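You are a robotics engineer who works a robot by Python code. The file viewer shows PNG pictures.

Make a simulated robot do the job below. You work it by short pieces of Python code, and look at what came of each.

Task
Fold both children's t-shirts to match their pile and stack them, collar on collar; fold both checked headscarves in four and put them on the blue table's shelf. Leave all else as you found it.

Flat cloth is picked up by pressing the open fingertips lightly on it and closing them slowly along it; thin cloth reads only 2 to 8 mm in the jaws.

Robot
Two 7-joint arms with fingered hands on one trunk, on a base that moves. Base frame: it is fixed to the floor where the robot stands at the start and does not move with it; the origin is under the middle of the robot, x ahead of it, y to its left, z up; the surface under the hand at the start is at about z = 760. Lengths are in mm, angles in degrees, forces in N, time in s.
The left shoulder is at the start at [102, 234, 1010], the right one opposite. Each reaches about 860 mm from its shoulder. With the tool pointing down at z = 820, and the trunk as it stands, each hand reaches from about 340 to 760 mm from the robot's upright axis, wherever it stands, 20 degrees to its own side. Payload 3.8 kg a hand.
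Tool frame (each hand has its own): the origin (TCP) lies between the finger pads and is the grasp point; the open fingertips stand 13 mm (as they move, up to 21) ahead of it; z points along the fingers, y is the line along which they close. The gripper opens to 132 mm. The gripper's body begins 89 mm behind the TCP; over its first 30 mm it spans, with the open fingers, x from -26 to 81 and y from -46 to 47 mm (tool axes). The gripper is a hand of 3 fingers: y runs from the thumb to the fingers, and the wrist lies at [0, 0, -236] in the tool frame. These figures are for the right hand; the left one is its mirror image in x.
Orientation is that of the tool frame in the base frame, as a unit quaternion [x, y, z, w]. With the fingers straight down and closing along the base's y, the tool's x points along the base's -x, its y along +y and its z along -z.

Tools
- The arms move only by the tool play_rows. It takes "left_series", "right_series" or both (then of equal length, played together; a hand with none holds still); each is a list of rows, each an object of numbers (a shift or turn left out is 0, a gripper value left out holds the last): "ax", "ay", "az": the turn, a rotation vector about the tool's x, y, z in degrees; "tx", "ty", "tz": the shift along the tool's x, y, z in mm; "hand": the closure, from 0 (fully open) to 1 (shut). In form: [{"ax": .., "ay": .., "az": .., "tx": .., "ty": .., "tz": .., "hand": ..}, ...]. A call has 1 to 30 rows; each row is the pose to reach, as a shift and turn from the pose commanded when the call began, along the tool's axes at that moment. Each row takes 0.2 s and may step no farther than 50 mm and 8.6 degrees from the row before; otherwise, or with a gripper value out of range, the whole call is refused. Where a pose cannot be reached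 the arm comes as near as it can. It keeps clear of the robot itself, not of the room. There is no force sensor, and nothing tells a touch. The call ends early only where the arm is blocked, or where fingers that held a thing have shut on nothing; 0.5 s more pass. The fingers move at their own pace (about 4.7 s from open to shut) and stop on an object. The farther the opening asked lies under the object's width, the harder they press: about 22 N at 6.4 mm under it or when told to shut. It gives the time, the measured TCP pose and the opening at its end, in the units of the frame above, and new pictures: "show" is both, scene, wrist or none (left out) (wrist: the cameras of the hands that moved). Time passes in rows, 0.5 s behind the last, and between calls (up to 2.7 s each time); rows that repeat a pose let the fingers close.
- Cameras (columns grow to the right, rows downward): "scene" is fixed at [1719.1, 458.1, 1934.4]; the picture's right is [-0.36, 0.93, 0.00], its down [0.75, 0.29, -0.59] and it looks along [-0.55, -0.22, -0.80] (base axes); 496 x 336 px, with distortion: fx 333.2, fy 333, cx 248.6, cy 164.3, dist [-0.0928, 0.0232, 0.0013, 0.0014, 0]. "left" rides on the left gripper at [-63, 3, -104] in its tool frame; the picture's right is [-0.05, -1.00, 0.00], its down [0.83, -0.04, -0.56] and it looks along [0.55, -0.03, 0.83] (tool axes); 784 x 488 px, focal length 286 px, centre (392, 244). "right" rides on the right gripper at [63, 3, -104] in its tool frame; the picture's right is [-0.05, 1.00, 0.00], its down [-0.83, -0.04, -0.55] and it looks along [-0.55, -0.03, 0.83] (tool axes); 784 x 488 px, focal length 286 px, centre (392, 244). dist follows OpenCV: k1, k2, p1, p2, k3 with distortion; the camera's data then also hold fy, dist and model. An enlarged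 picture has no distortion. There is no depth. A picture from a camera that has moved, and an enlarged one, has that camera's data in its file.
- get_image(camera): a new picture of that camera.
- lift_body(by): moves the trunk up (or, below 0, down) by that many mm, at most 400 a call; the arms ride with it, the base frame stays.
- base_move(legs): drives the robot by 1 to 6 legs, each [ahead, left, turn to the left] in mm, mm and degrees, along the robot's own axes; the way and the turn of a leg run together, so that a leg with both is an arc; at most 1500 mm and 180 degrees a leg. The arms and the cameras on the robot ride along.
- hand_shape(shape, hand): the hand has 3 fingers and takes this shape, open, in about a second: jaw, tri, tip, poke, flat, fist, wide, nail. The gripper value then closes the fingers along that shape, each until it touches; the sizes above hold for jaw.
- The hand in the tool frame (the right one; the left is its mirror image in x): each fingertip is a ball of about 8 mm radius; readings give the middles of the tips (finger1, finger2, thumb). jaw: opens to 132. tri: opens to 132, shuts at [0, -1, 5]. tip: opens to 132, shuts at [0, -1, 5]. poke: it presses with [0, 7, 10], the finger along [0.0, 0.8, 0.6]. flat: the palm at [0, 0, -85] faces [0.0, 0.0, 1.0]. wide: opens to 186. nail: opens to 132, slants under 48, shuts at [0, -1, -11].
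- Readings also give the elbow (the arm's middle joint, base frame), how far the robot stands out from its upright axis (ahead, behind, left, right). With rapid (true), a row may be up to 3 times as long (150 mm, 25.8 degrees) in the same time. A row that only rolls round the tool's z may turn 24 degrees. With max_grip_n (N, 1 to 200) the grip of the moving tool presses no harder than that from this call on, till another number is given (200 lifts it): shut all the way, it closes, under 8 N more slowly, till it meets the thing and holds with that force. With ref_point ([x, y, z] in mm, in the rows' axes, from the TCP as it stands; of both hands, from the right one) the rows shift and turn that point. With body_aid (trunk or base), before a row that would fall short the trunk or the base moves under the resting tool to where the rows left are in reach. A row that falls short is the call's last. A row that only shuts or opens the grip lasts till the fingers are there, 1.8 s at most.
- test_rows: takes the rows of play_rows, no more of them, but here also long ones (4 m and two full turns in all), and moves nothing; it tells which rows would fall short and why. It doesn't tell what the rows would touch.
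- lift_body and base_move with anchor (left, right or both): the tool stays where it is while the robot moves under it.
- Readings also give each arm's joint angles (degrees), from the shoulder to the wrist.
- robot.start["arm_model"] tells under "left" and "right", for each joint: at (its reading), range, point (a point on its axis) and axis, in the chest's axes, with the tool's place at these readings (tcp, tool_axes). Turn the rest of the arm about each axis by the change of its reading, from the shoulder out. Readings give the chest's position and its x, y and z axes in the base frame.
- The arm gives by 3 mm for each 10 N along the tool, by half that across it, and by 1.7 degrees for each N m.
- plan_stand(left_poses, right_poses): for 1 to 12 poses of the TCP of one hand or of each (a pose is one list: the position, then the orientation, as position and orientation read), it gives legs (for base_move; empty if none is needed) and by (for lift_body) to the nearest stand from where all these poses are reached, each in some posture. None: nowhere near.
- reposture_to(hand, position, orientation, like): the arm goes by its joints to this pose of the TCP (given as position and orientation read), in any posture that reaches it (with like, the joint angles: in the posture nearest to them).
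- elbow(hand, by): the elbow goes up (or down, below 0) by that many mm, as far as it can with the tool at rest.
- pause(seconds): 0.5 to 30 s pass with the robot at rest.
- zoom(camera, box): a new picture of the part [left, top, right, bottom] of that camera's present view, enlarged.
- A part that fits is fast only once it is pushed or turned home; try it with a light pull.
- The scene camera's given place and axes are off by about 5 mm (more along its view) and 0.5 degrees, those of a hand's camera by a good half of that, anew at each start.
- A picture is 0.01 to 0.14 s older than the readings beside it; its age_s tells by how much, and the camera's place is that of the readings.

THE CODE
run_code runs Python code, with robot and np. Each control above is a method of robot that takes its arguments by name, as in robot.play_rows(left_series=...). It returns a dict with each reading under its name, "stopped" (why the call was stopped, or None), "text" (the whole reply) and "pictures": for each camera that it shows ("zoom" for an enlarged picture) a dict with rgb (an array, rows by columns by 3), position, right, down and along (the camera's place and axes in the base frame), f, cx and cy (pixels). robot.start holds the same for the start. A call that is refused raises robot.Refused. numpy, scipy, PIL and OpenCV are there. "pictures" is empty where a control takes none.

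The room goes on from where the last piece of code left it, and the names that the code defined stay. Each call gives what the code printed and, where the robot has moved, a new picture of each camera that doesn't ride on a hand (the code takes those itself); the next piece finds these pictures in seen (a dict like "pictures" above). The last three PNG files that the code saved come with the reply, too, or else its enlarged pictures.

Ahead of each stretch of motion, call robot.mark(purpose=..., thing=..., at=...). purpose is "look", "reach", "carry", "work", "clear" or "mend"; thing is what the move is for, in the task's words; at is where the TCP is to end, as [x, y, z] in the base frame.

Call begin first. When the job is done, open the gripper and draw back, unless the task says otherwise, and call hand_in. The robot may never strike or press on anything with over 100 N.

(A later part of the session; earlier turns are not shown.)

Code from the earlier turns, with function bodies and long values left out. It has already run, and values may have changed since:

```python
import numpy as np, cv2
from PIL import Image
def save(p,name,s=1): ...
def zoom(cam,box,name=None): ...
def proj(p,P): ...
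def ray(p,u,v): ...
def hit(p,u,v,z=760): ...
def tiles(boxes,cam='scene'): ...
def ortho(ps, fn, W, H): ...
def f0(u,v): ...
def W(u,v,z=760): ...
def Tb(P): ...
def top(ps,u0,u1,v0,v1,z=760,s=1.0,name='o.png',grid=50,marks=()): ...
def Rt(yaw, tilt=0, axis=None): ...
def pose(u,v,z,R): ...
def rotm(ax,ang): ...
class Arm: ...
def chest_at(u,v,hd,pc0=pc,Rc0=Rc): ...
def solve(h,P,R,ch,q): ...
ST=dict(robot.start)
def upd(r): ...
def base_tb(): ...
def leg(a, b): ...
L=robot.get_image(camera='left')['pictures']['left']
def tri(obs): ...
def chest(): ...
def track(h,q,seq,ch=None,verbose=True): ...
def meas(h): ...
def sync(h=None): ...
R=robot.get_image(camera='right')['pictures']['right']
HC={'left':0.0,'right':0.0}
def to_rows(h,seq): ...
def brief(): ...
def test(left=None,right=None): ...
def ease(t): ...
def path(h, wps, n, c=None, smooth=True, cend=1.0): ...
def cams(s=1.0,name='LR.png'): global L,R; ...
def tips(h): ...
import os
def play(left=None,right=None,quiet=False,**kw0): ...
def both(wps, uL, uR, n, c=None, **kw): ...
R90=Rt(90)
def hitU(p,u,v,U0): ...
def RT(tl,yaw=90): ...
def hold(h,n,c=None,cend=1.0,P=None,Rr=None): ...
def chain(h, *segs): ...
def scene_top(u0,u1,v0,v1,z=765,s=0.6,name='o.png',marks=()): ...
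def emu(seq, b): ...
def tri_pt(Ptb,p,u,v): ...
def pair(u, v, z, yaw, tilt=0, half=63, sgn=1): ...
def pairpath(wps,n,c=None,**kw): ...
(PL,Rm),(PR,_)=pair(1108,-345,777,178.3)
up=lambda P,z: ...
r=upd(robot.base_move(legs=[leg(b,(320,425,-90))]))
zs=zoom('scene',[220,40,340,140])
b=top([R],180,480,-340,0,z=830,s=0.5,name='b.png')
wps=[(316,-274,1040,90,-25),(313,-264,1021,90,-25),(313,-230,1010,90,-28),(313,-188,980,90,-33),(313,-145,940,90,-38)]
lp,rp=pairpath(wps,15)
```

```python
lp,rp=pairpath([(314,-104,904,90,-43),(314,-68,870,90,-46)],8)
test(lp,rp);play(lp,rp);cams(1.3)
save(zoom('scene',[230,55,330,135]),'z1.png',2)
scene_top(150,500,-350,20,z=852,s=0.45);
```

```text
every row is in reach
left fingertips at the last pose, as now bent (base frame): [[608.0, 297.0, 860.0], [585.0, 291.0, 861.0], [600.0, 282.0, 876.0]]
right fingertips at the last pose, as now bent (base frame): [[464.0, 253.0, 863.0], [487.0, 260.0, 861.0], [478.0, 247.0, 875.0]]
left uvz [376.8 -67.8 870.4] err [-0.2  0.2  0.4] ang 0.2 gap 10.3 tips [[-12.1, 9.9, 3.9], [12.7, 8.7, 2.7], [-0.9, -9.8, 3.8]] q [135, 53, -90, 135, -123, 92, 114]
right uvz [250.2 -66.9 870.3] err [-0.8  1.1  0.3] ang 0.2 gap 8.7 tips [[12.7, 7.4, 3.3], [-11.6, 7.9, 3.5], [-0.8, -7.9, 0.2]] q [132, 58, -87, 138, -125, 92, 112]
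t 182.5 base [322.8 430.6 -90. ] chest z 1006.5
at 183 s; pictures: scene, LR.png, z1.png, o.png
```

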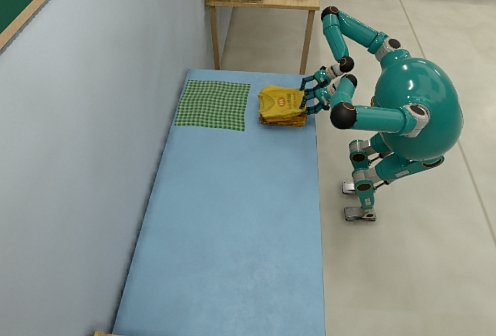

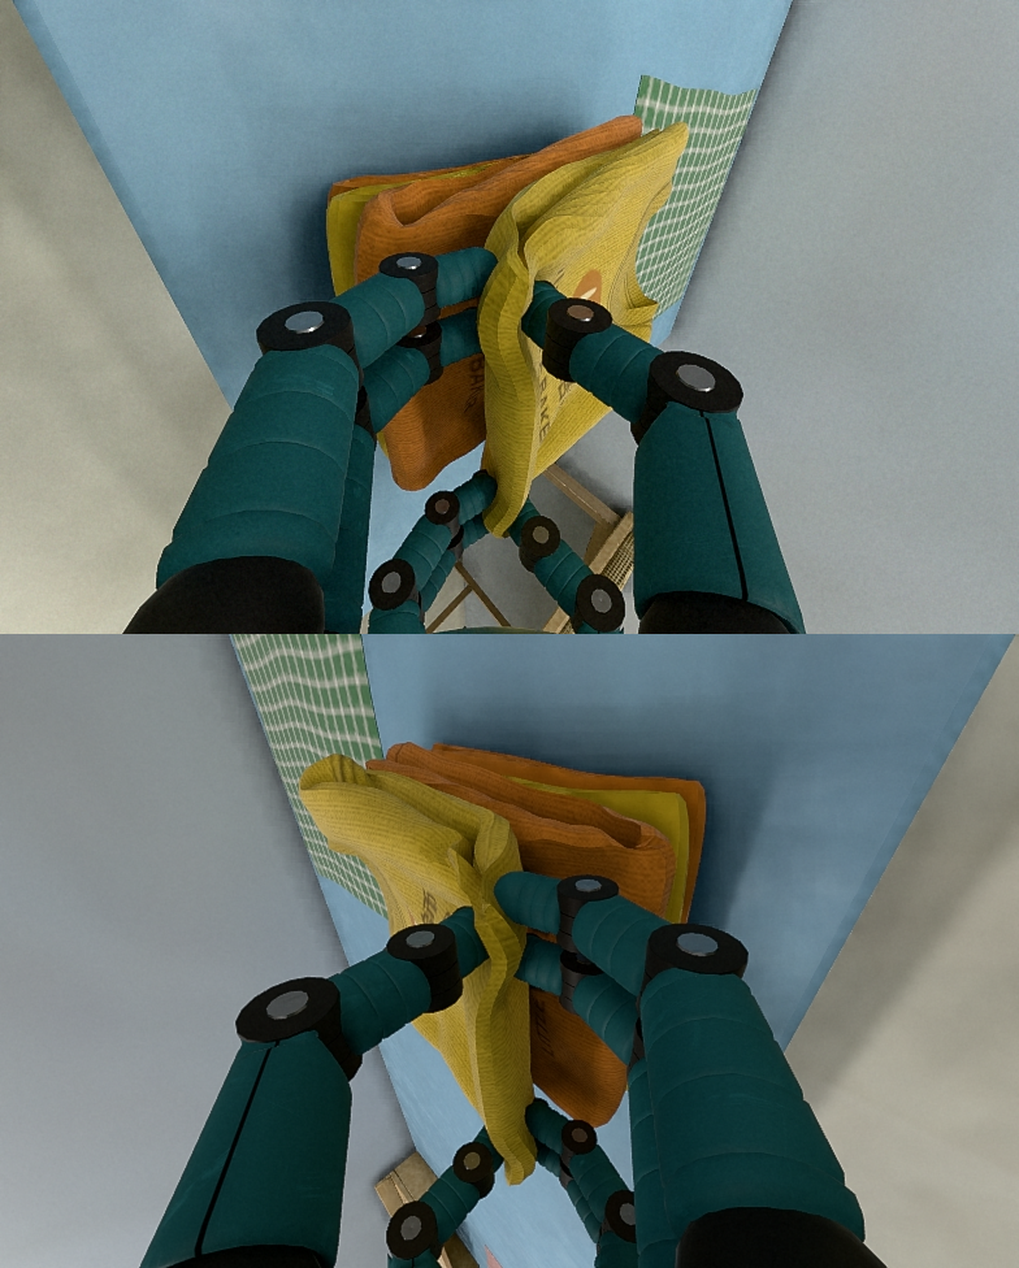

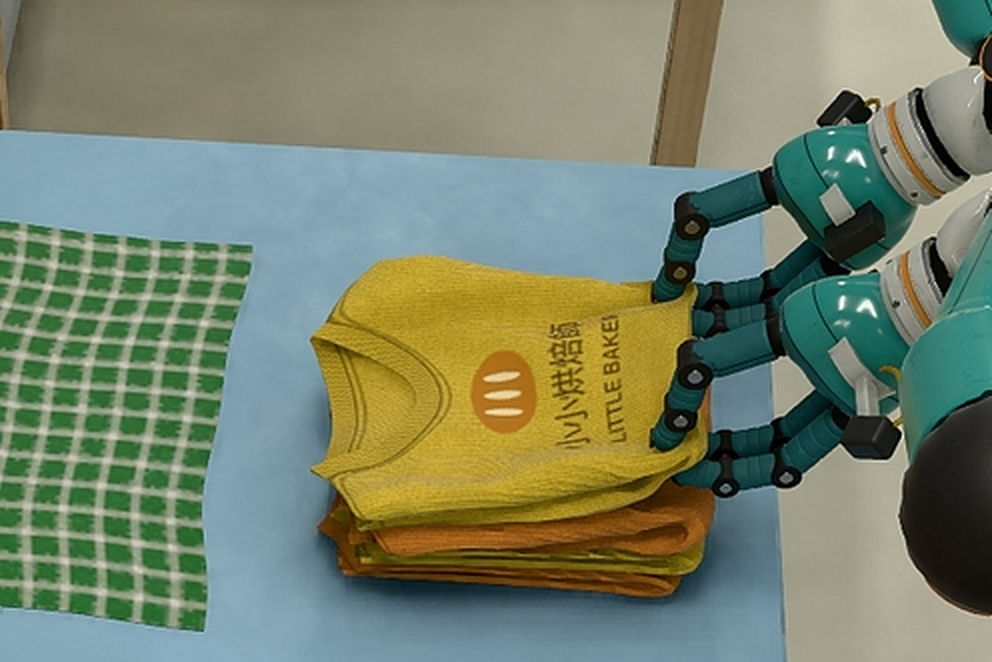

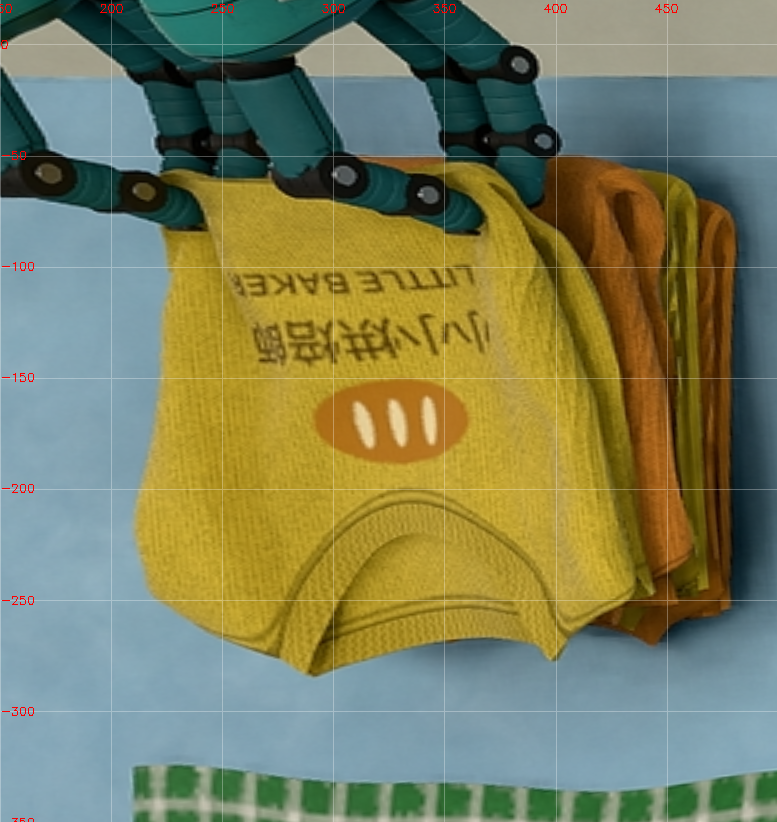

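```python
Rr=RT(-46)
lp=chain('left',([(W(378,-60,863),Rr)],3,None),([(W(378,-52,865),RT(-44))],8,0.72),([(W(388,-25,886),RT(-36)),(W(440,-25,950),RT(-15)),(W(490,-40,970),RT(0))],12,0.70))
rp=chain('right',([(W(252,-56,863),Rr)],3,None),([(W(252,-48,865),RT(-44))],8,0.72),([(W(242,-23,886),RT(-36)),(W(180,-25,950),RT(-15)),(W(140,-40,970),RT(0))],12,0.70))
t=test(lp,rp)
play(lp[:3],rp[:3],quiet=True)
robot.mark(purpose='clear',thing="yellow children's t-shirt",at=W(490,-40,970).tolist())
play(lp[3:],rp[3:]);cams(1.3)
save(zoom('scene',[240,65,330,135]),'z1.png',2)
a=top([L],180,480,-340,0,z=852,s=0.5,name='a.png')
b=top([R],180,480,-340,0,z=852,s=0.5,name='b.png')
save(np.hstack([np.array(Image.open('a.png')),np.array(Image.open('b.png'))]),'o.png');os.remove('a.png');os.remove('b.png')
```

```text
every row is in reach
left fingertips at the last pose, as now bent (base frame): [[707.0, 361.0, 966.0], [684.0, 354.0, 967.0], [701.0, 339.0, 967.0]]
right fingertips at the last pose, as now bent (base frame): [[349.0, 251.0, 967.0], [371.0, 259.0, 966.0], [364.0, 240.0, 969.0]]
left uvz [489.4 -39.7 970.5] err [-0.6  0.3  0.5] ang 0.1 gap 36.9 tips [[-11.9, 27.0, 6.0], [11.5, 26.5, 6.0], [-0.2, -28.4, 5.9]] q [139, 72, -76, 106, -65, 101, 67]
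right uvz [139.1 -39.5 970.4] err [-0.9  0.5  0.4] ang 0.3 gap 37.6 tips [[12.5, 26.9, 5.4], [-12.3, 26.9, 5.7], [0.4, -27.2, 3.9]] q [136, 76, -73, 107, -65, 102, 65]
t 188.8 base [322.8 430.6 -90. ] chest z 1006.5
at 189 s; pictures: scene, LR.png, z1.png, o.png
```

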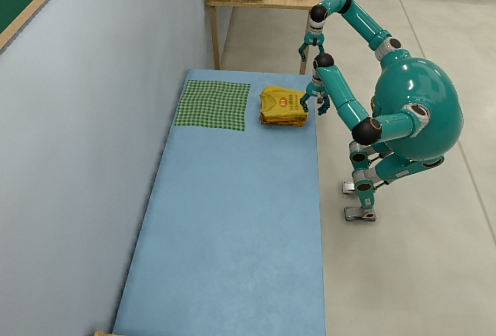

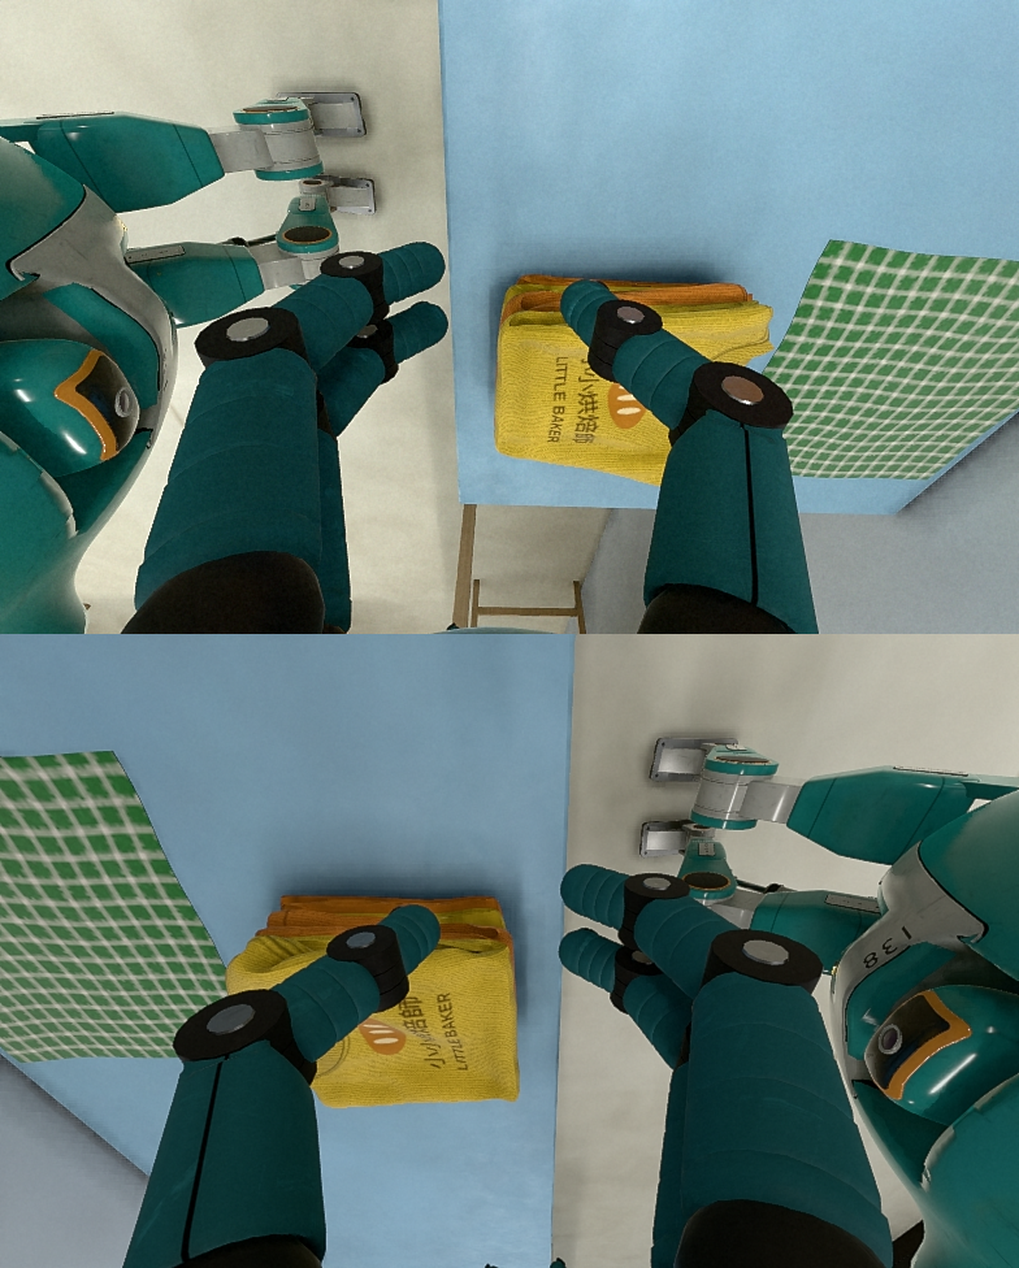

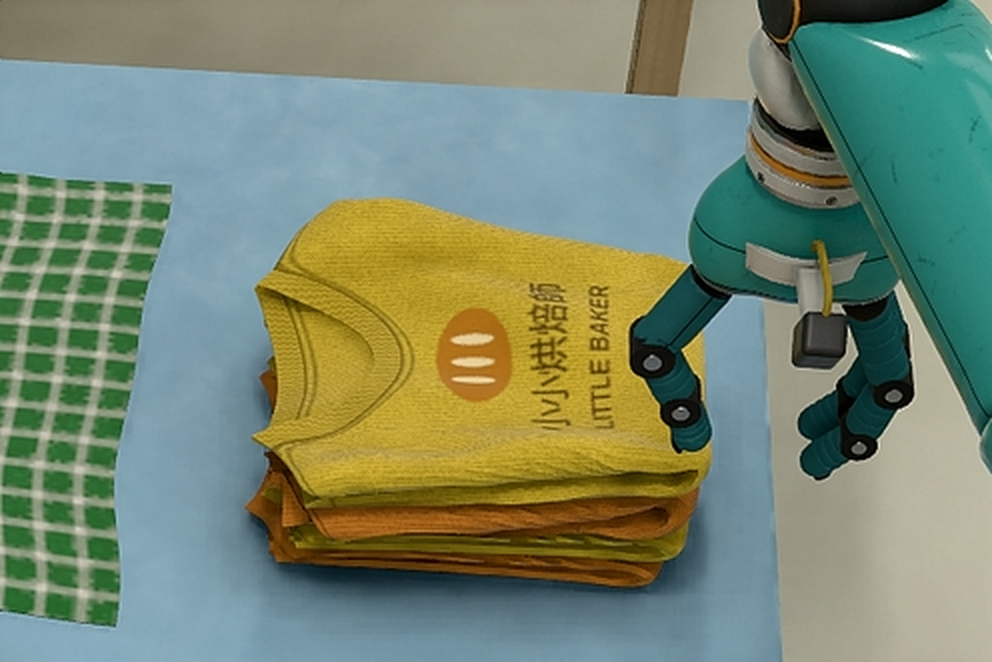

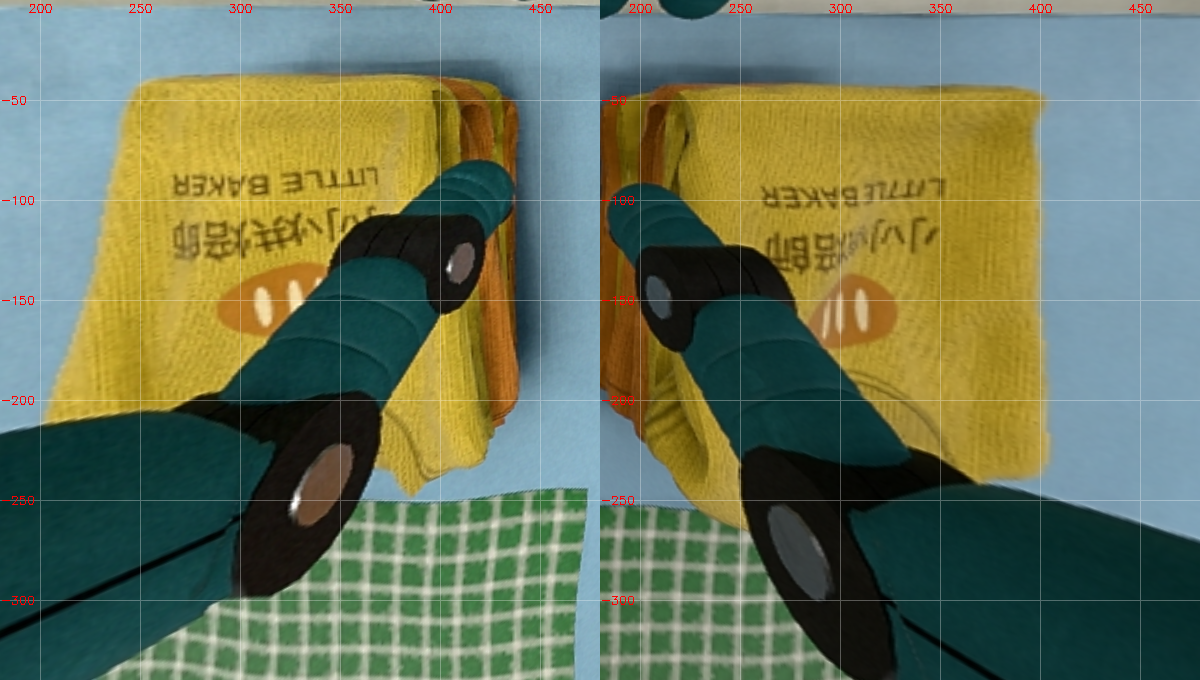

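```python
robot.mark(purpose='reach',thing="green checked headscarf, middle line",at=W(410,-502,773).tolist())
b=base_tb();r=upd(robot.base_move(legs=[leg(b,(262,222,-90))]));print(r['stopped'],{k:v for k,v in r.items() if k not in robot.start});sync();brief()
cams(1.3)
a=top([L],50,480,-720,0,z=761,s=0.8,name='a.png')
b=top([R],50,480,-720,0,z=761,s=0.8,name='b.png')
save(np.hstack([np.array(Image.open('a.png')),np.array(Image.open('b.png'))]),'o.png');os.remove('a.png');os.remove('b.png')
```

```text
None {}
left uvz [ 428.3 -249.8  970.3] err [0. 0. 0.] ang 0.0 gap 36.9 tips [[-11.9, 27.0, 6.0], [11.5, 26.5, 6.0], [-0.2, -28.4, 5.9]] q [139, 72, -76, 106, -65, 101, 68]
right uvz [  77.8 -249.3  970.1] err [0. 0. 0.] ang 0.0 gap 37.6 tips [[12.5, 26.9, 5.4], [-12.3, 26.9, 5.7], [0.4, -27.2, 3.9]] q [136, 76, -73, 107, -66, 102, 65]
t 190.8 base [264.3 224.8 -90. ] chest z 1006.5
at 191 s; pictures: scene, LR.png, o.png
```

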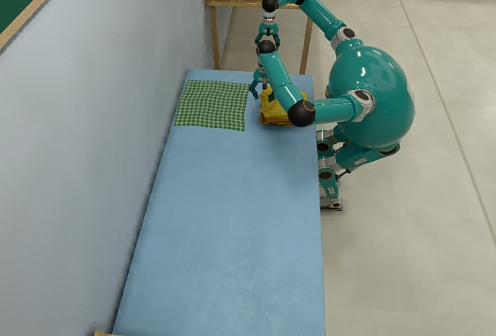

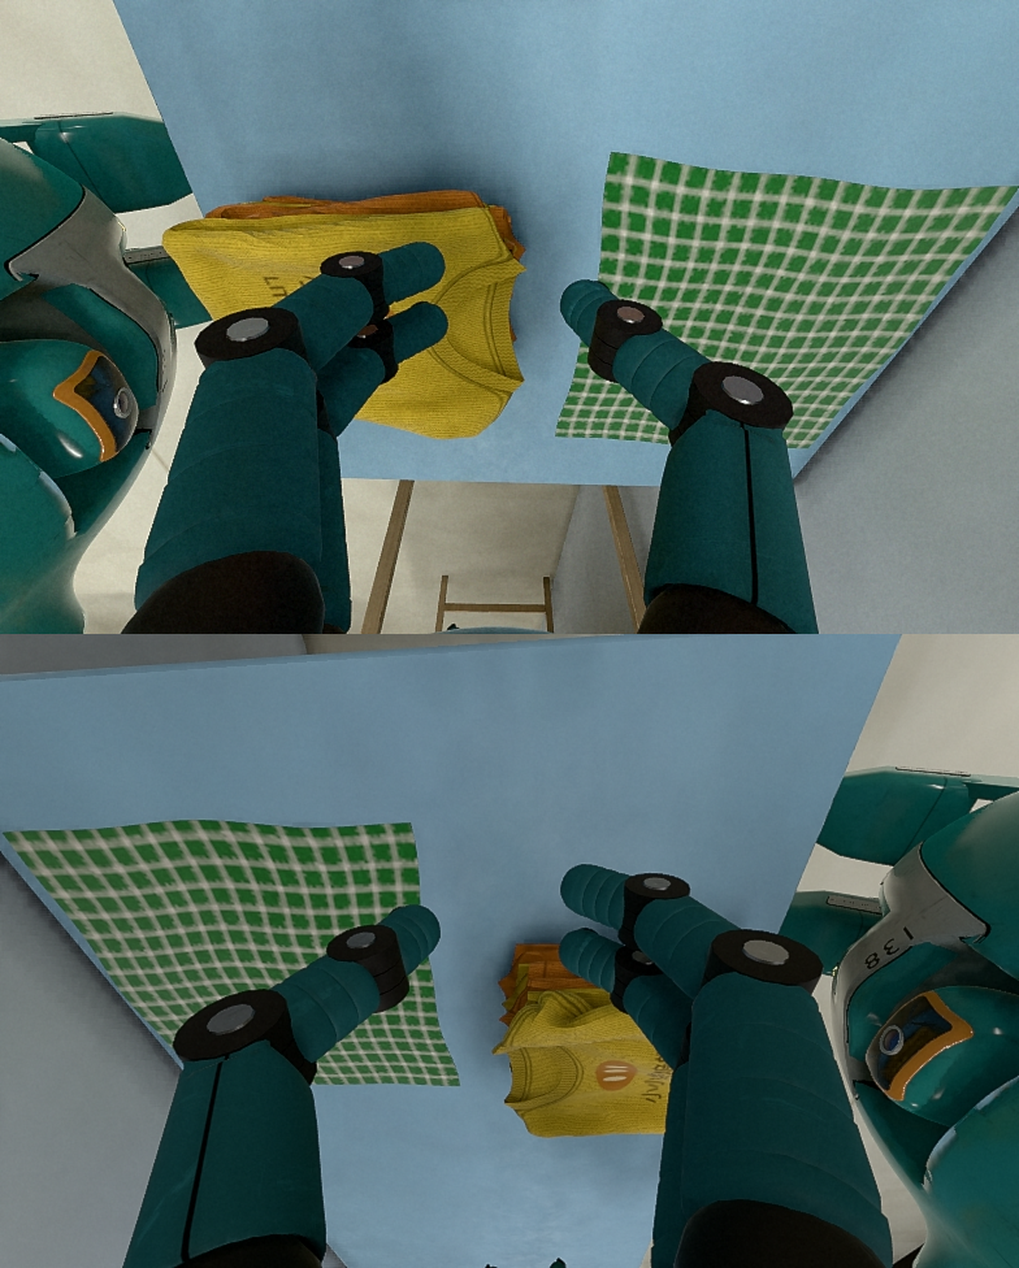

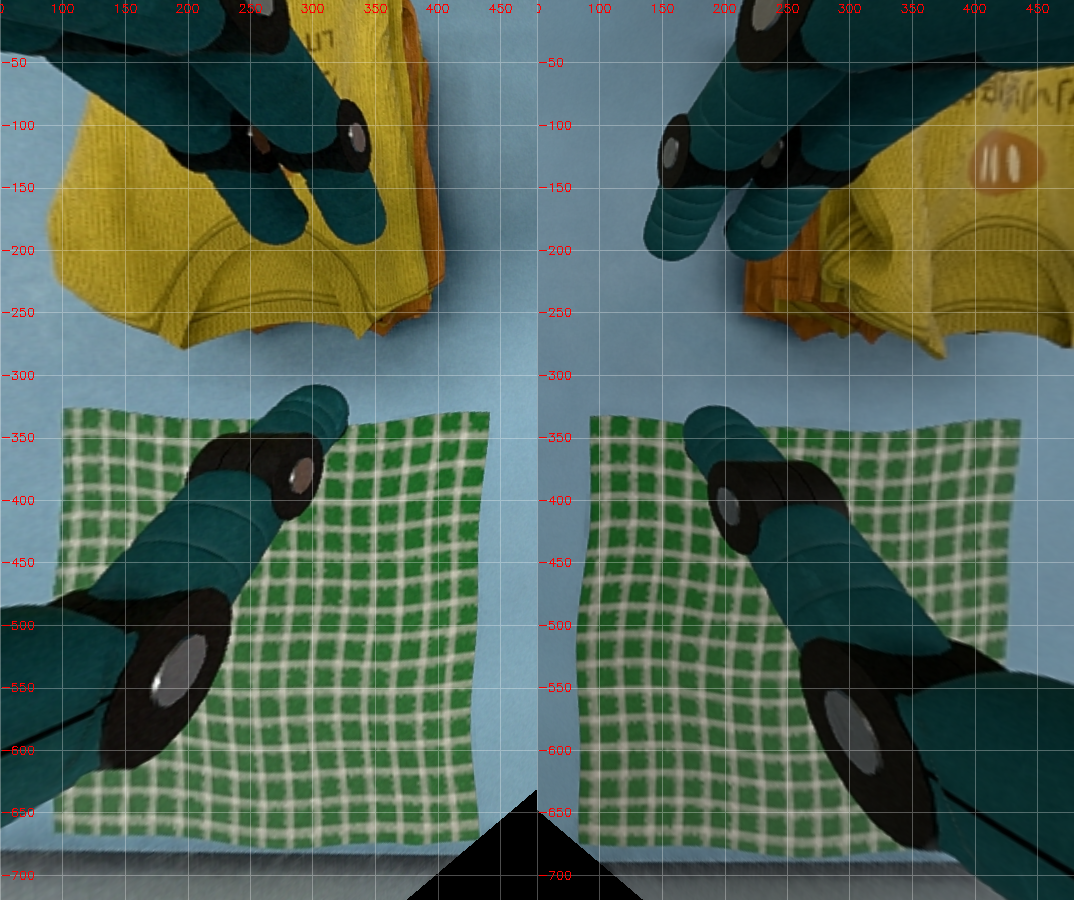

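```python
z1=zoom('right',[360,220,530,400]);save(z1,'z1.png',1.5)
z2=zoom('left',[250,140,430,350]);save(z2,'z2.png',1.5)
print('collar tips',Tb(tri([(L,524/1.3,380/1.3),(R,493/1.3,(1051-634)/1.3)])).round(),Tb(tri([(L,526/1.3,271/1.3),(R,504/1.3,(1102-634)/1.3)])).round())
for z in (860,870,880,890,900): print(z,Tb(hit(L,450/1.3,437/1.3,z)).round(),Tb(hit(R,560/1.3,(1030-634)/1.3,z)).round())
```

```text
collar tips [ 275. -273.  845.] [ 370. -268.  832.]
860 [ 218. -209.  860.] [ 235. -217.  860.]
870 [ 230. -211.  870.] [ 225. -219.  870.]
880 [ 243. -213.  880.] [ 214. -220.  880.]
890 [ 256. -214.  890.] [ 204. -222.  890.]
900 [ 269. -216.  900.] [ 194. -223.  900.]
at 191 s; pictures: z1.png, z2.png
```

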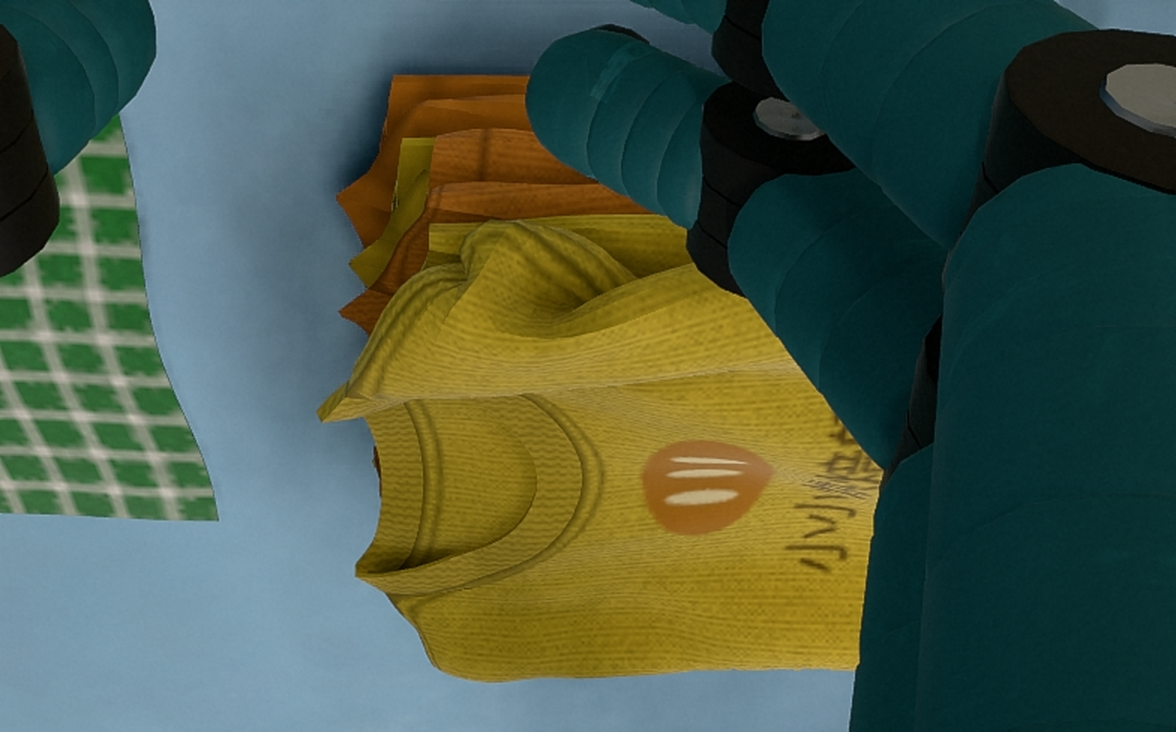

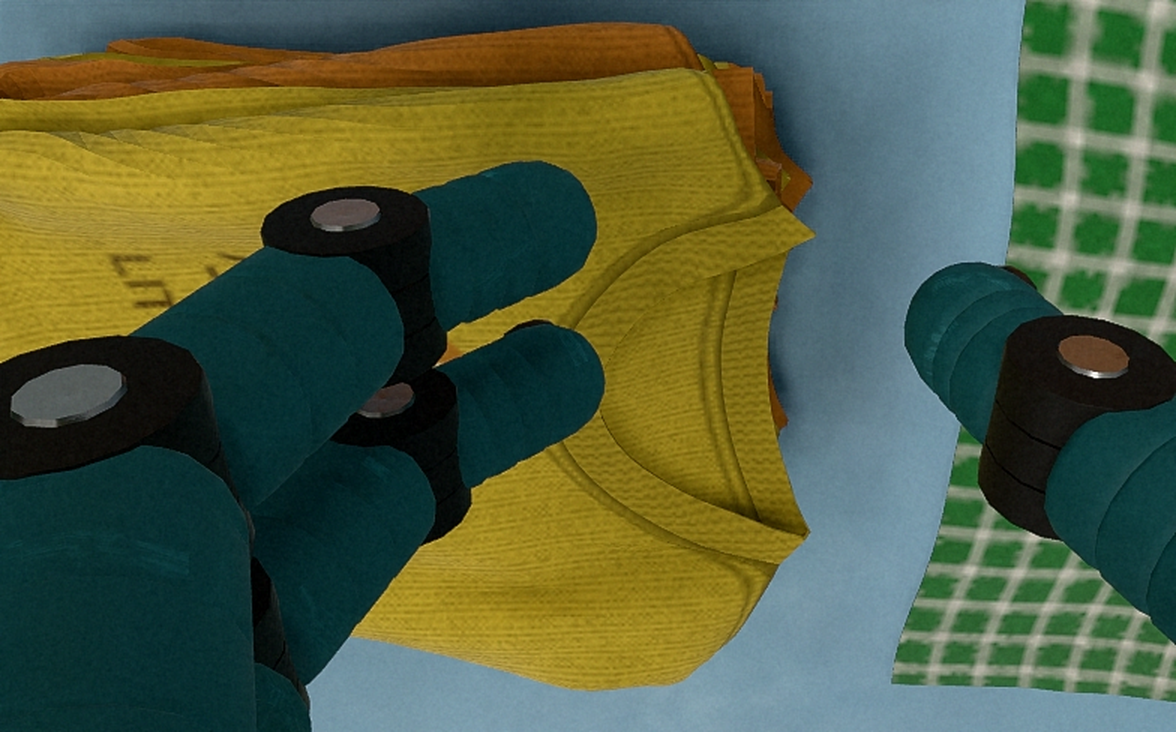

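```python
lp=chain('left',([(W(420,-400,925),R90),(W(413,-495,835),R90),(W(412,-504,790),R90)],11,0.70),([(W(412,-504,772),R90)],3,None))
rp=chain('right',([(W(92,-400,925),R90),(W(101,-495,835),R90),(W(102,-505,790),R90)],11,0.70),([(W(102,-505,771.5),R90)],3,None))
t=test(lp,rp)
if 'every row' in t['text']:
    play(lp,rp);cams(1.3)
```

```text
left hand would fall short: row 10, 11, 12, 13, 14 (row 10: the arm is stretched; short by 9.0 mm and 0.0 degrees; the last pose is in reach with the trunk moved by -50.0 mm; with body_aid the robot looks for a place from which the rows are in reach)
right hand would fall short: row 10, 11, 12, 13, 14 (row 10: the arm is stretched; short by 9.0 mm and 0.0 degrees; the last pose is in reach with the trunk moved by -50.0 mm; with body_aid the robot looks for a place from which the rows are in reach)
left fingertips at the last pose, as now bent (base frame): [[760.0, -89.0, 766.0], [737.0, -96.0, 766.0], [765.0, -145.0, 767.0]]
right fingertips at the last pose, as now bent (base frame): [[440.0, -186.0, 766.0], [463.0, -179.0, 767.0], [468.0, -235.0, 768.0]]
at 191 s; pictures: scene
```

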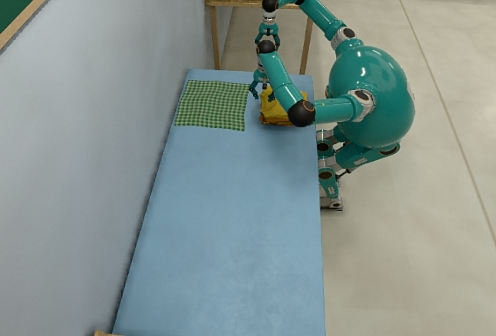

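```python
r=upd(robot.base_move(legs=[[28,0,0]]));print(r['stopped'],{k:v for k,v in r.items() if k not in robot.start});sync()
lp=chain('left',([(W(420,-400,925),R90),(W(413,-495,835),R90),(W(412,-504,790),R90)],11,0.70),([(W(412,-504,772),R90)],3,None))
rp=chain('right',([(W(92,-400,925),R90),(W(101,-495,835),R90),(W(102,-505,790),R90)],11,0.70),([(W(102,-505,771.5),R90)],3,None))
t=test(lp,rp)
if 'every row' in t['text']:
    play(lp,rp);cams(1.3)
```

```text
None {}
every row is in reach
left fingertips at the last pose, as now bent (base frame): [[760.0, -89.0, 766.0], [737.0, -96.0, 766.0], [765.0, -145.0, 767.0]]
right fingertips at the last pose, as now bent (base frame): [[441.0, -186.0, 765.0], [464.0, -180.0, 766.0], [468.0, -236.0, 767.0]]
left uvz [ 412.2 -504.2  776.7] err [ 0.2 -0.2  4.7] ang 0.1 gap 38.0 tips [[-11.5, 26.6, 5.0], [12.0, 27.0, 5.2], [0.8, -29.3, 4.3]] q [121, 38, -82, 41, -83, 87, 30]
right uvz [ 102.1 -504.9  775.4] err [0.1 0.1 3.9] ang 0.2 gap 38.4 tips [[12.4, 27.3, 5.4], [-12.3, 26.9, 5.7], [0.4, -27.2, 3.9]] q [120, 39, -81, 42, -85, 88, 28]
t 195.4 base [264.8 186.9 -90. ] chest z 1006.7
at 195 s; pictures: scene, LR.png
```

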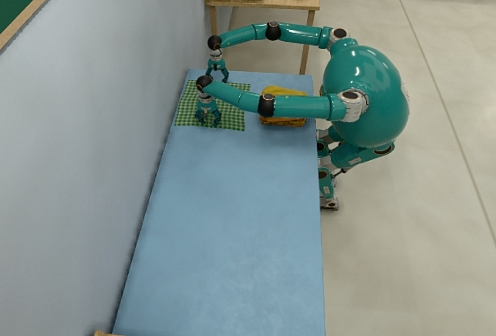

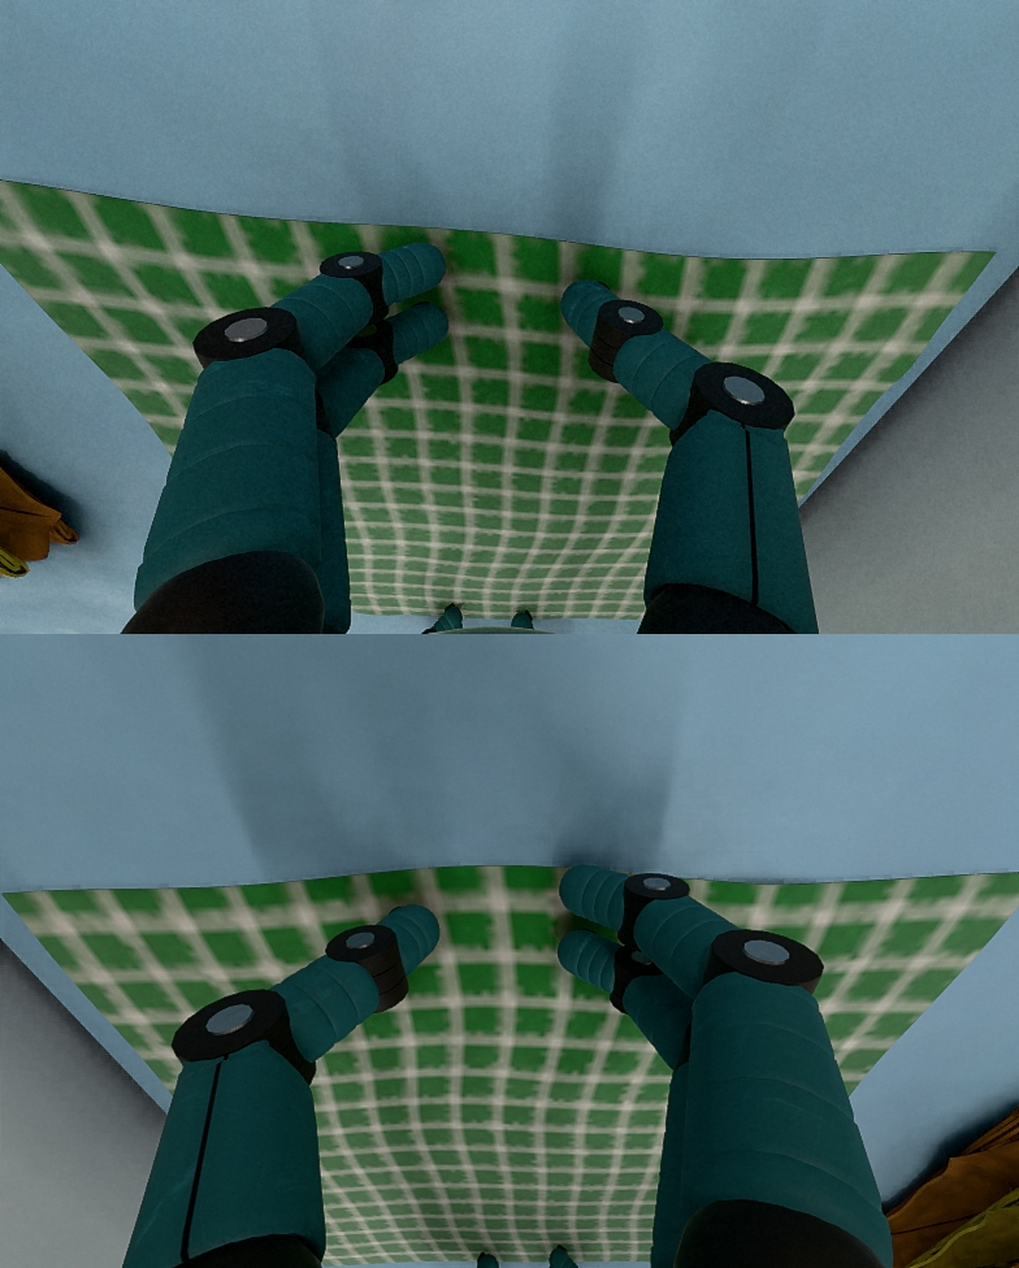

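```python
robot.mark(purpose='work',thing="fold the green checked headscarf in half",at=W(412,-490,950).tolist())
lp=path('left',[(W(412,-504,774),R90)],10,c=1.0,cend=0.85)
rp=path('right',[(W(102,-505,773),R90)],10,c=1.0,cend=0.85)
play(lp,rp);cams(1.3)
```

```text
NOTE stopped in row 2 (left hand): the held thing left the tool; the commanded pose is now the measured one {'stopped in row 2 (left hand)': 'the held thing left the tool; the commanded pose is now the measured one'}
left uvz [ 412.  -505.3  778.1] err [-0.  -1.3  4.1] ang 0.3 gap 33.4 tips [[-11.9, 27.6, 6.4], [11.4, 29.8, 7.3], [0.3, -24.6, 3.8]] q [121, 38, -82, 40, -83, 88, 29]
right uvz [ 102.2 -505.7  774.2] err [ 0.2 -0.7  1.2] ang 0.2 gap 18.2 tips [[12.4, 14.2, 4.1], [-12.7, 13.9, 4.0], [0.0, -14.3, 1.8]] q [120, 39, -81, 41, -85, 88, 28]
t 197.0 base [264.8 186.9 -90. ] chest z 1006.5
Traceback (most recent call last):
  File "code69", line 5, in <module>
    play(lp,rp);cams(1.3)
    ~~~~^^^^^^^
  File "code17", line 20, in play
    if r['stopped']: brief();raise RuntimeError('stopped')
                             ^^^^^^^^^^^^^^^^^^^^^^^^^^^^^
RuntimeError: stopped
at 197 s; pictures: scene
```

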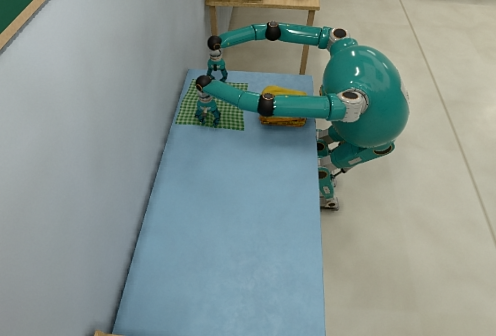

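```python
sync();cams(1.3)
```

```text
at 197 s; pictures: LR.png
```

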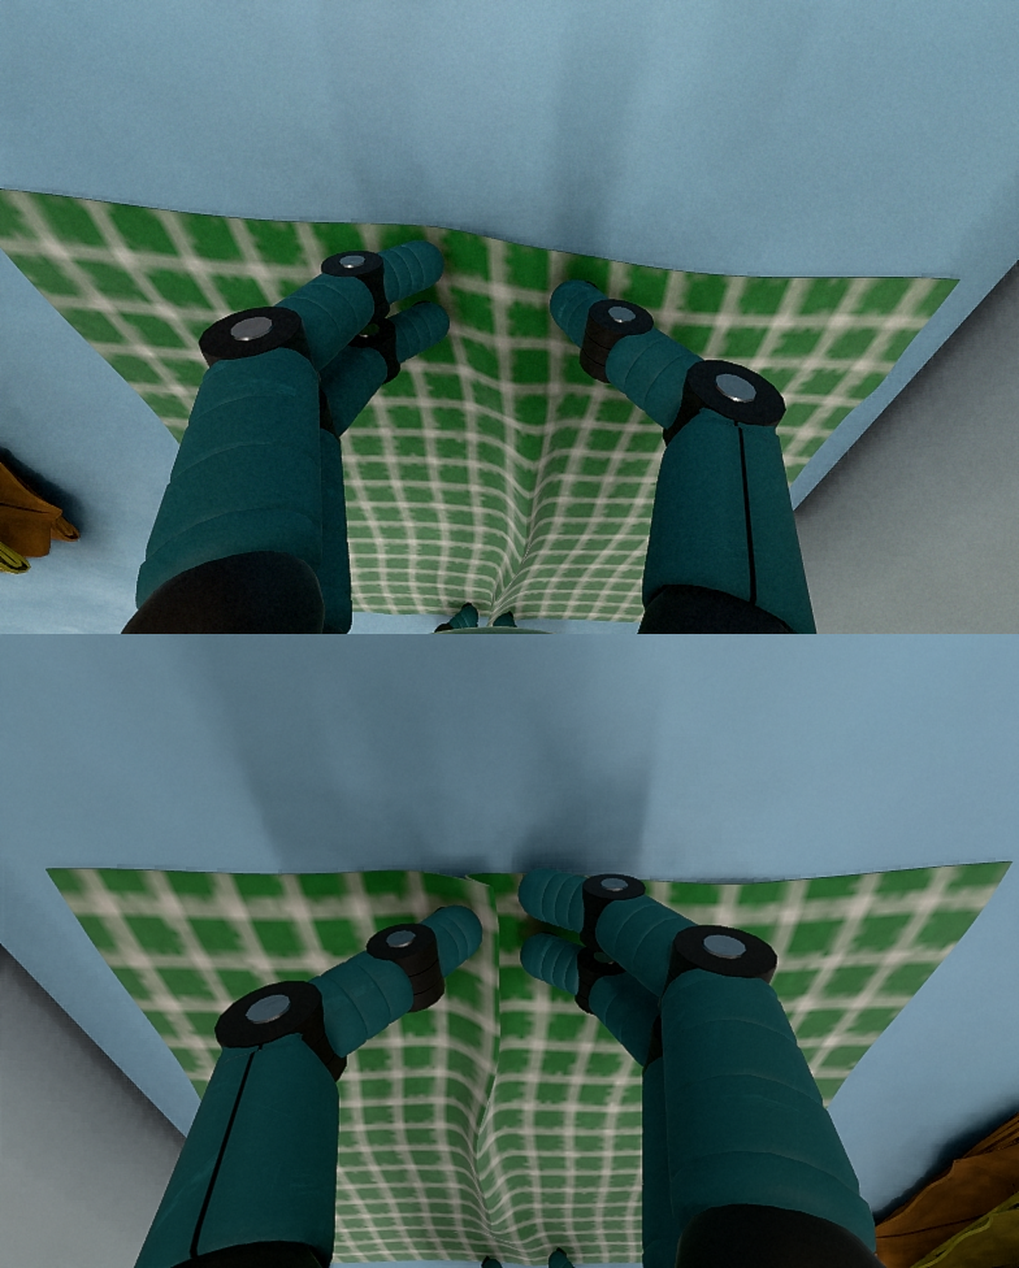

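```python
HC['left']=0.75;HC['right']=0.86
lp=path('left',[(W(412,-504,776.3),R90)],8,c=1.0,cend=0.85)
rp=path('right',[(W(102,-505,773.2),R90)],8,c=1.0,cend=0.85)
try: play(lp,rp)
except RuntimeError: sync()
cams(1.3)
```

```text
left uvz [ 411.8 -504.1  777.2] err [-0.2 -0.1  0.9] ang 0.3 gap 3.8 tips [[-12.0, 5.6, 2.7], [11.6, 6.0, 3.8], [0.2, -3.6, 0.8]] q [121, 38, -82, 42, -83, 87, 30]
right uvz [ 102.6 -504.6  773.6] err [0.6 0.4 0.4] ang 0.2 gap 2.7 tips [[11.9, 6.5, 2.9], [-12.5, 5.5, 2.6], [0.4, -4.9, 1.7]] q [120, 40, -81, 42, -85, 88, 29]
t 200.6 base [264.8 186.9 -90. ] chest z 1006.6
at 201 s; pictures: scene, LR.png
```

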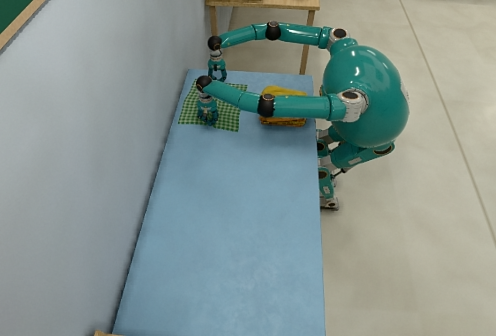

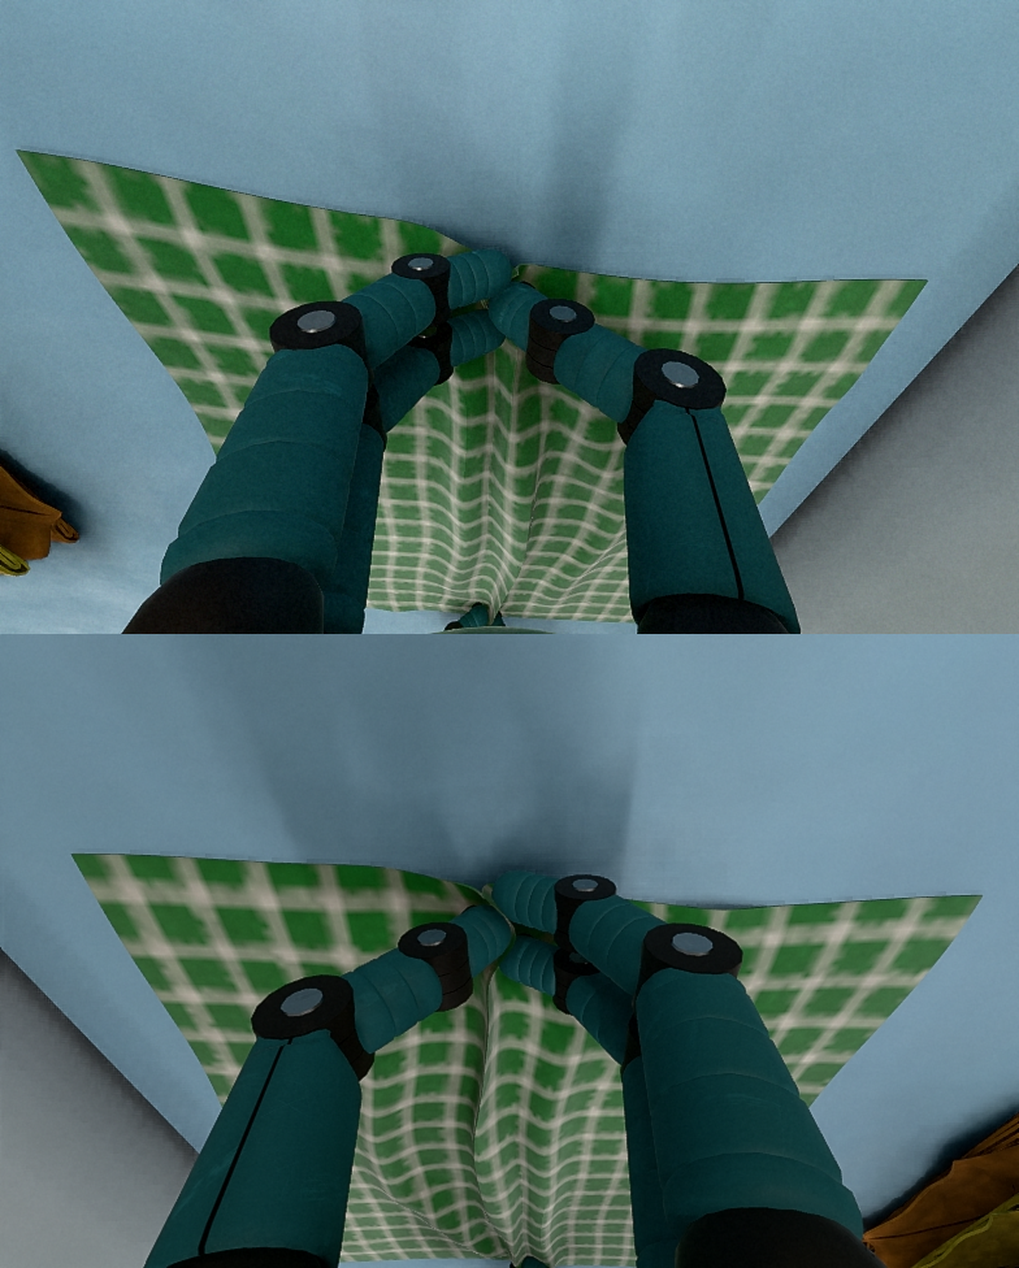

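```python
lp,rp=both([(-502,810,RT(-3),1),(-497,880,RT(-12),2),(-490,950,RT(-20),3)],412,102,12)
test(lp,rp)
try: play(lp,rp)
except RuntimeError: sync()
cams(1.3)
save(zoom('scene',[160,20,300,150]),'z1.png',2)
```

```text
every row is in reach
left fingertips at the last pose, as now bent (base frame): [[766.0, -95.0, 943.0], [743.0, -103.0, 942.0], [757.0, -107.0, 949.0]]
right fingertips at the last pose, as now bent (base frame): [[440.0, -194.0, 944.0], [463.0, -187.0, 944.0], [454.0, -200.0, 948.0]]
left uvz [ 413.9 -488.7  948.2] err [-1.1  1.3 -1.8] ang 0.3 gap 2.7 tips [[-11.8, 4.8, 2.7], [11.6, 6.0, 3.8], [0.2, -3.6, 0.8]] q [133, 57, -79, 75, -90, 86, 48]
right uvz [ 100.3 -489.8  949.1] err [ 1.3  0.2 -0.9] ang 0.4 gap 2.7 tips [[12.3, 7.2, 3.6], [-11.8, 6.8, 4.4], [0.4, -4.9, 1.7]] q [132, 58, -76, 75, -91, 87, 46]
t 203.5 base [264.8 186.9 -90. ] chest z 1006.5
at 205 s; pictures: scene, LR.png, z1.png
```

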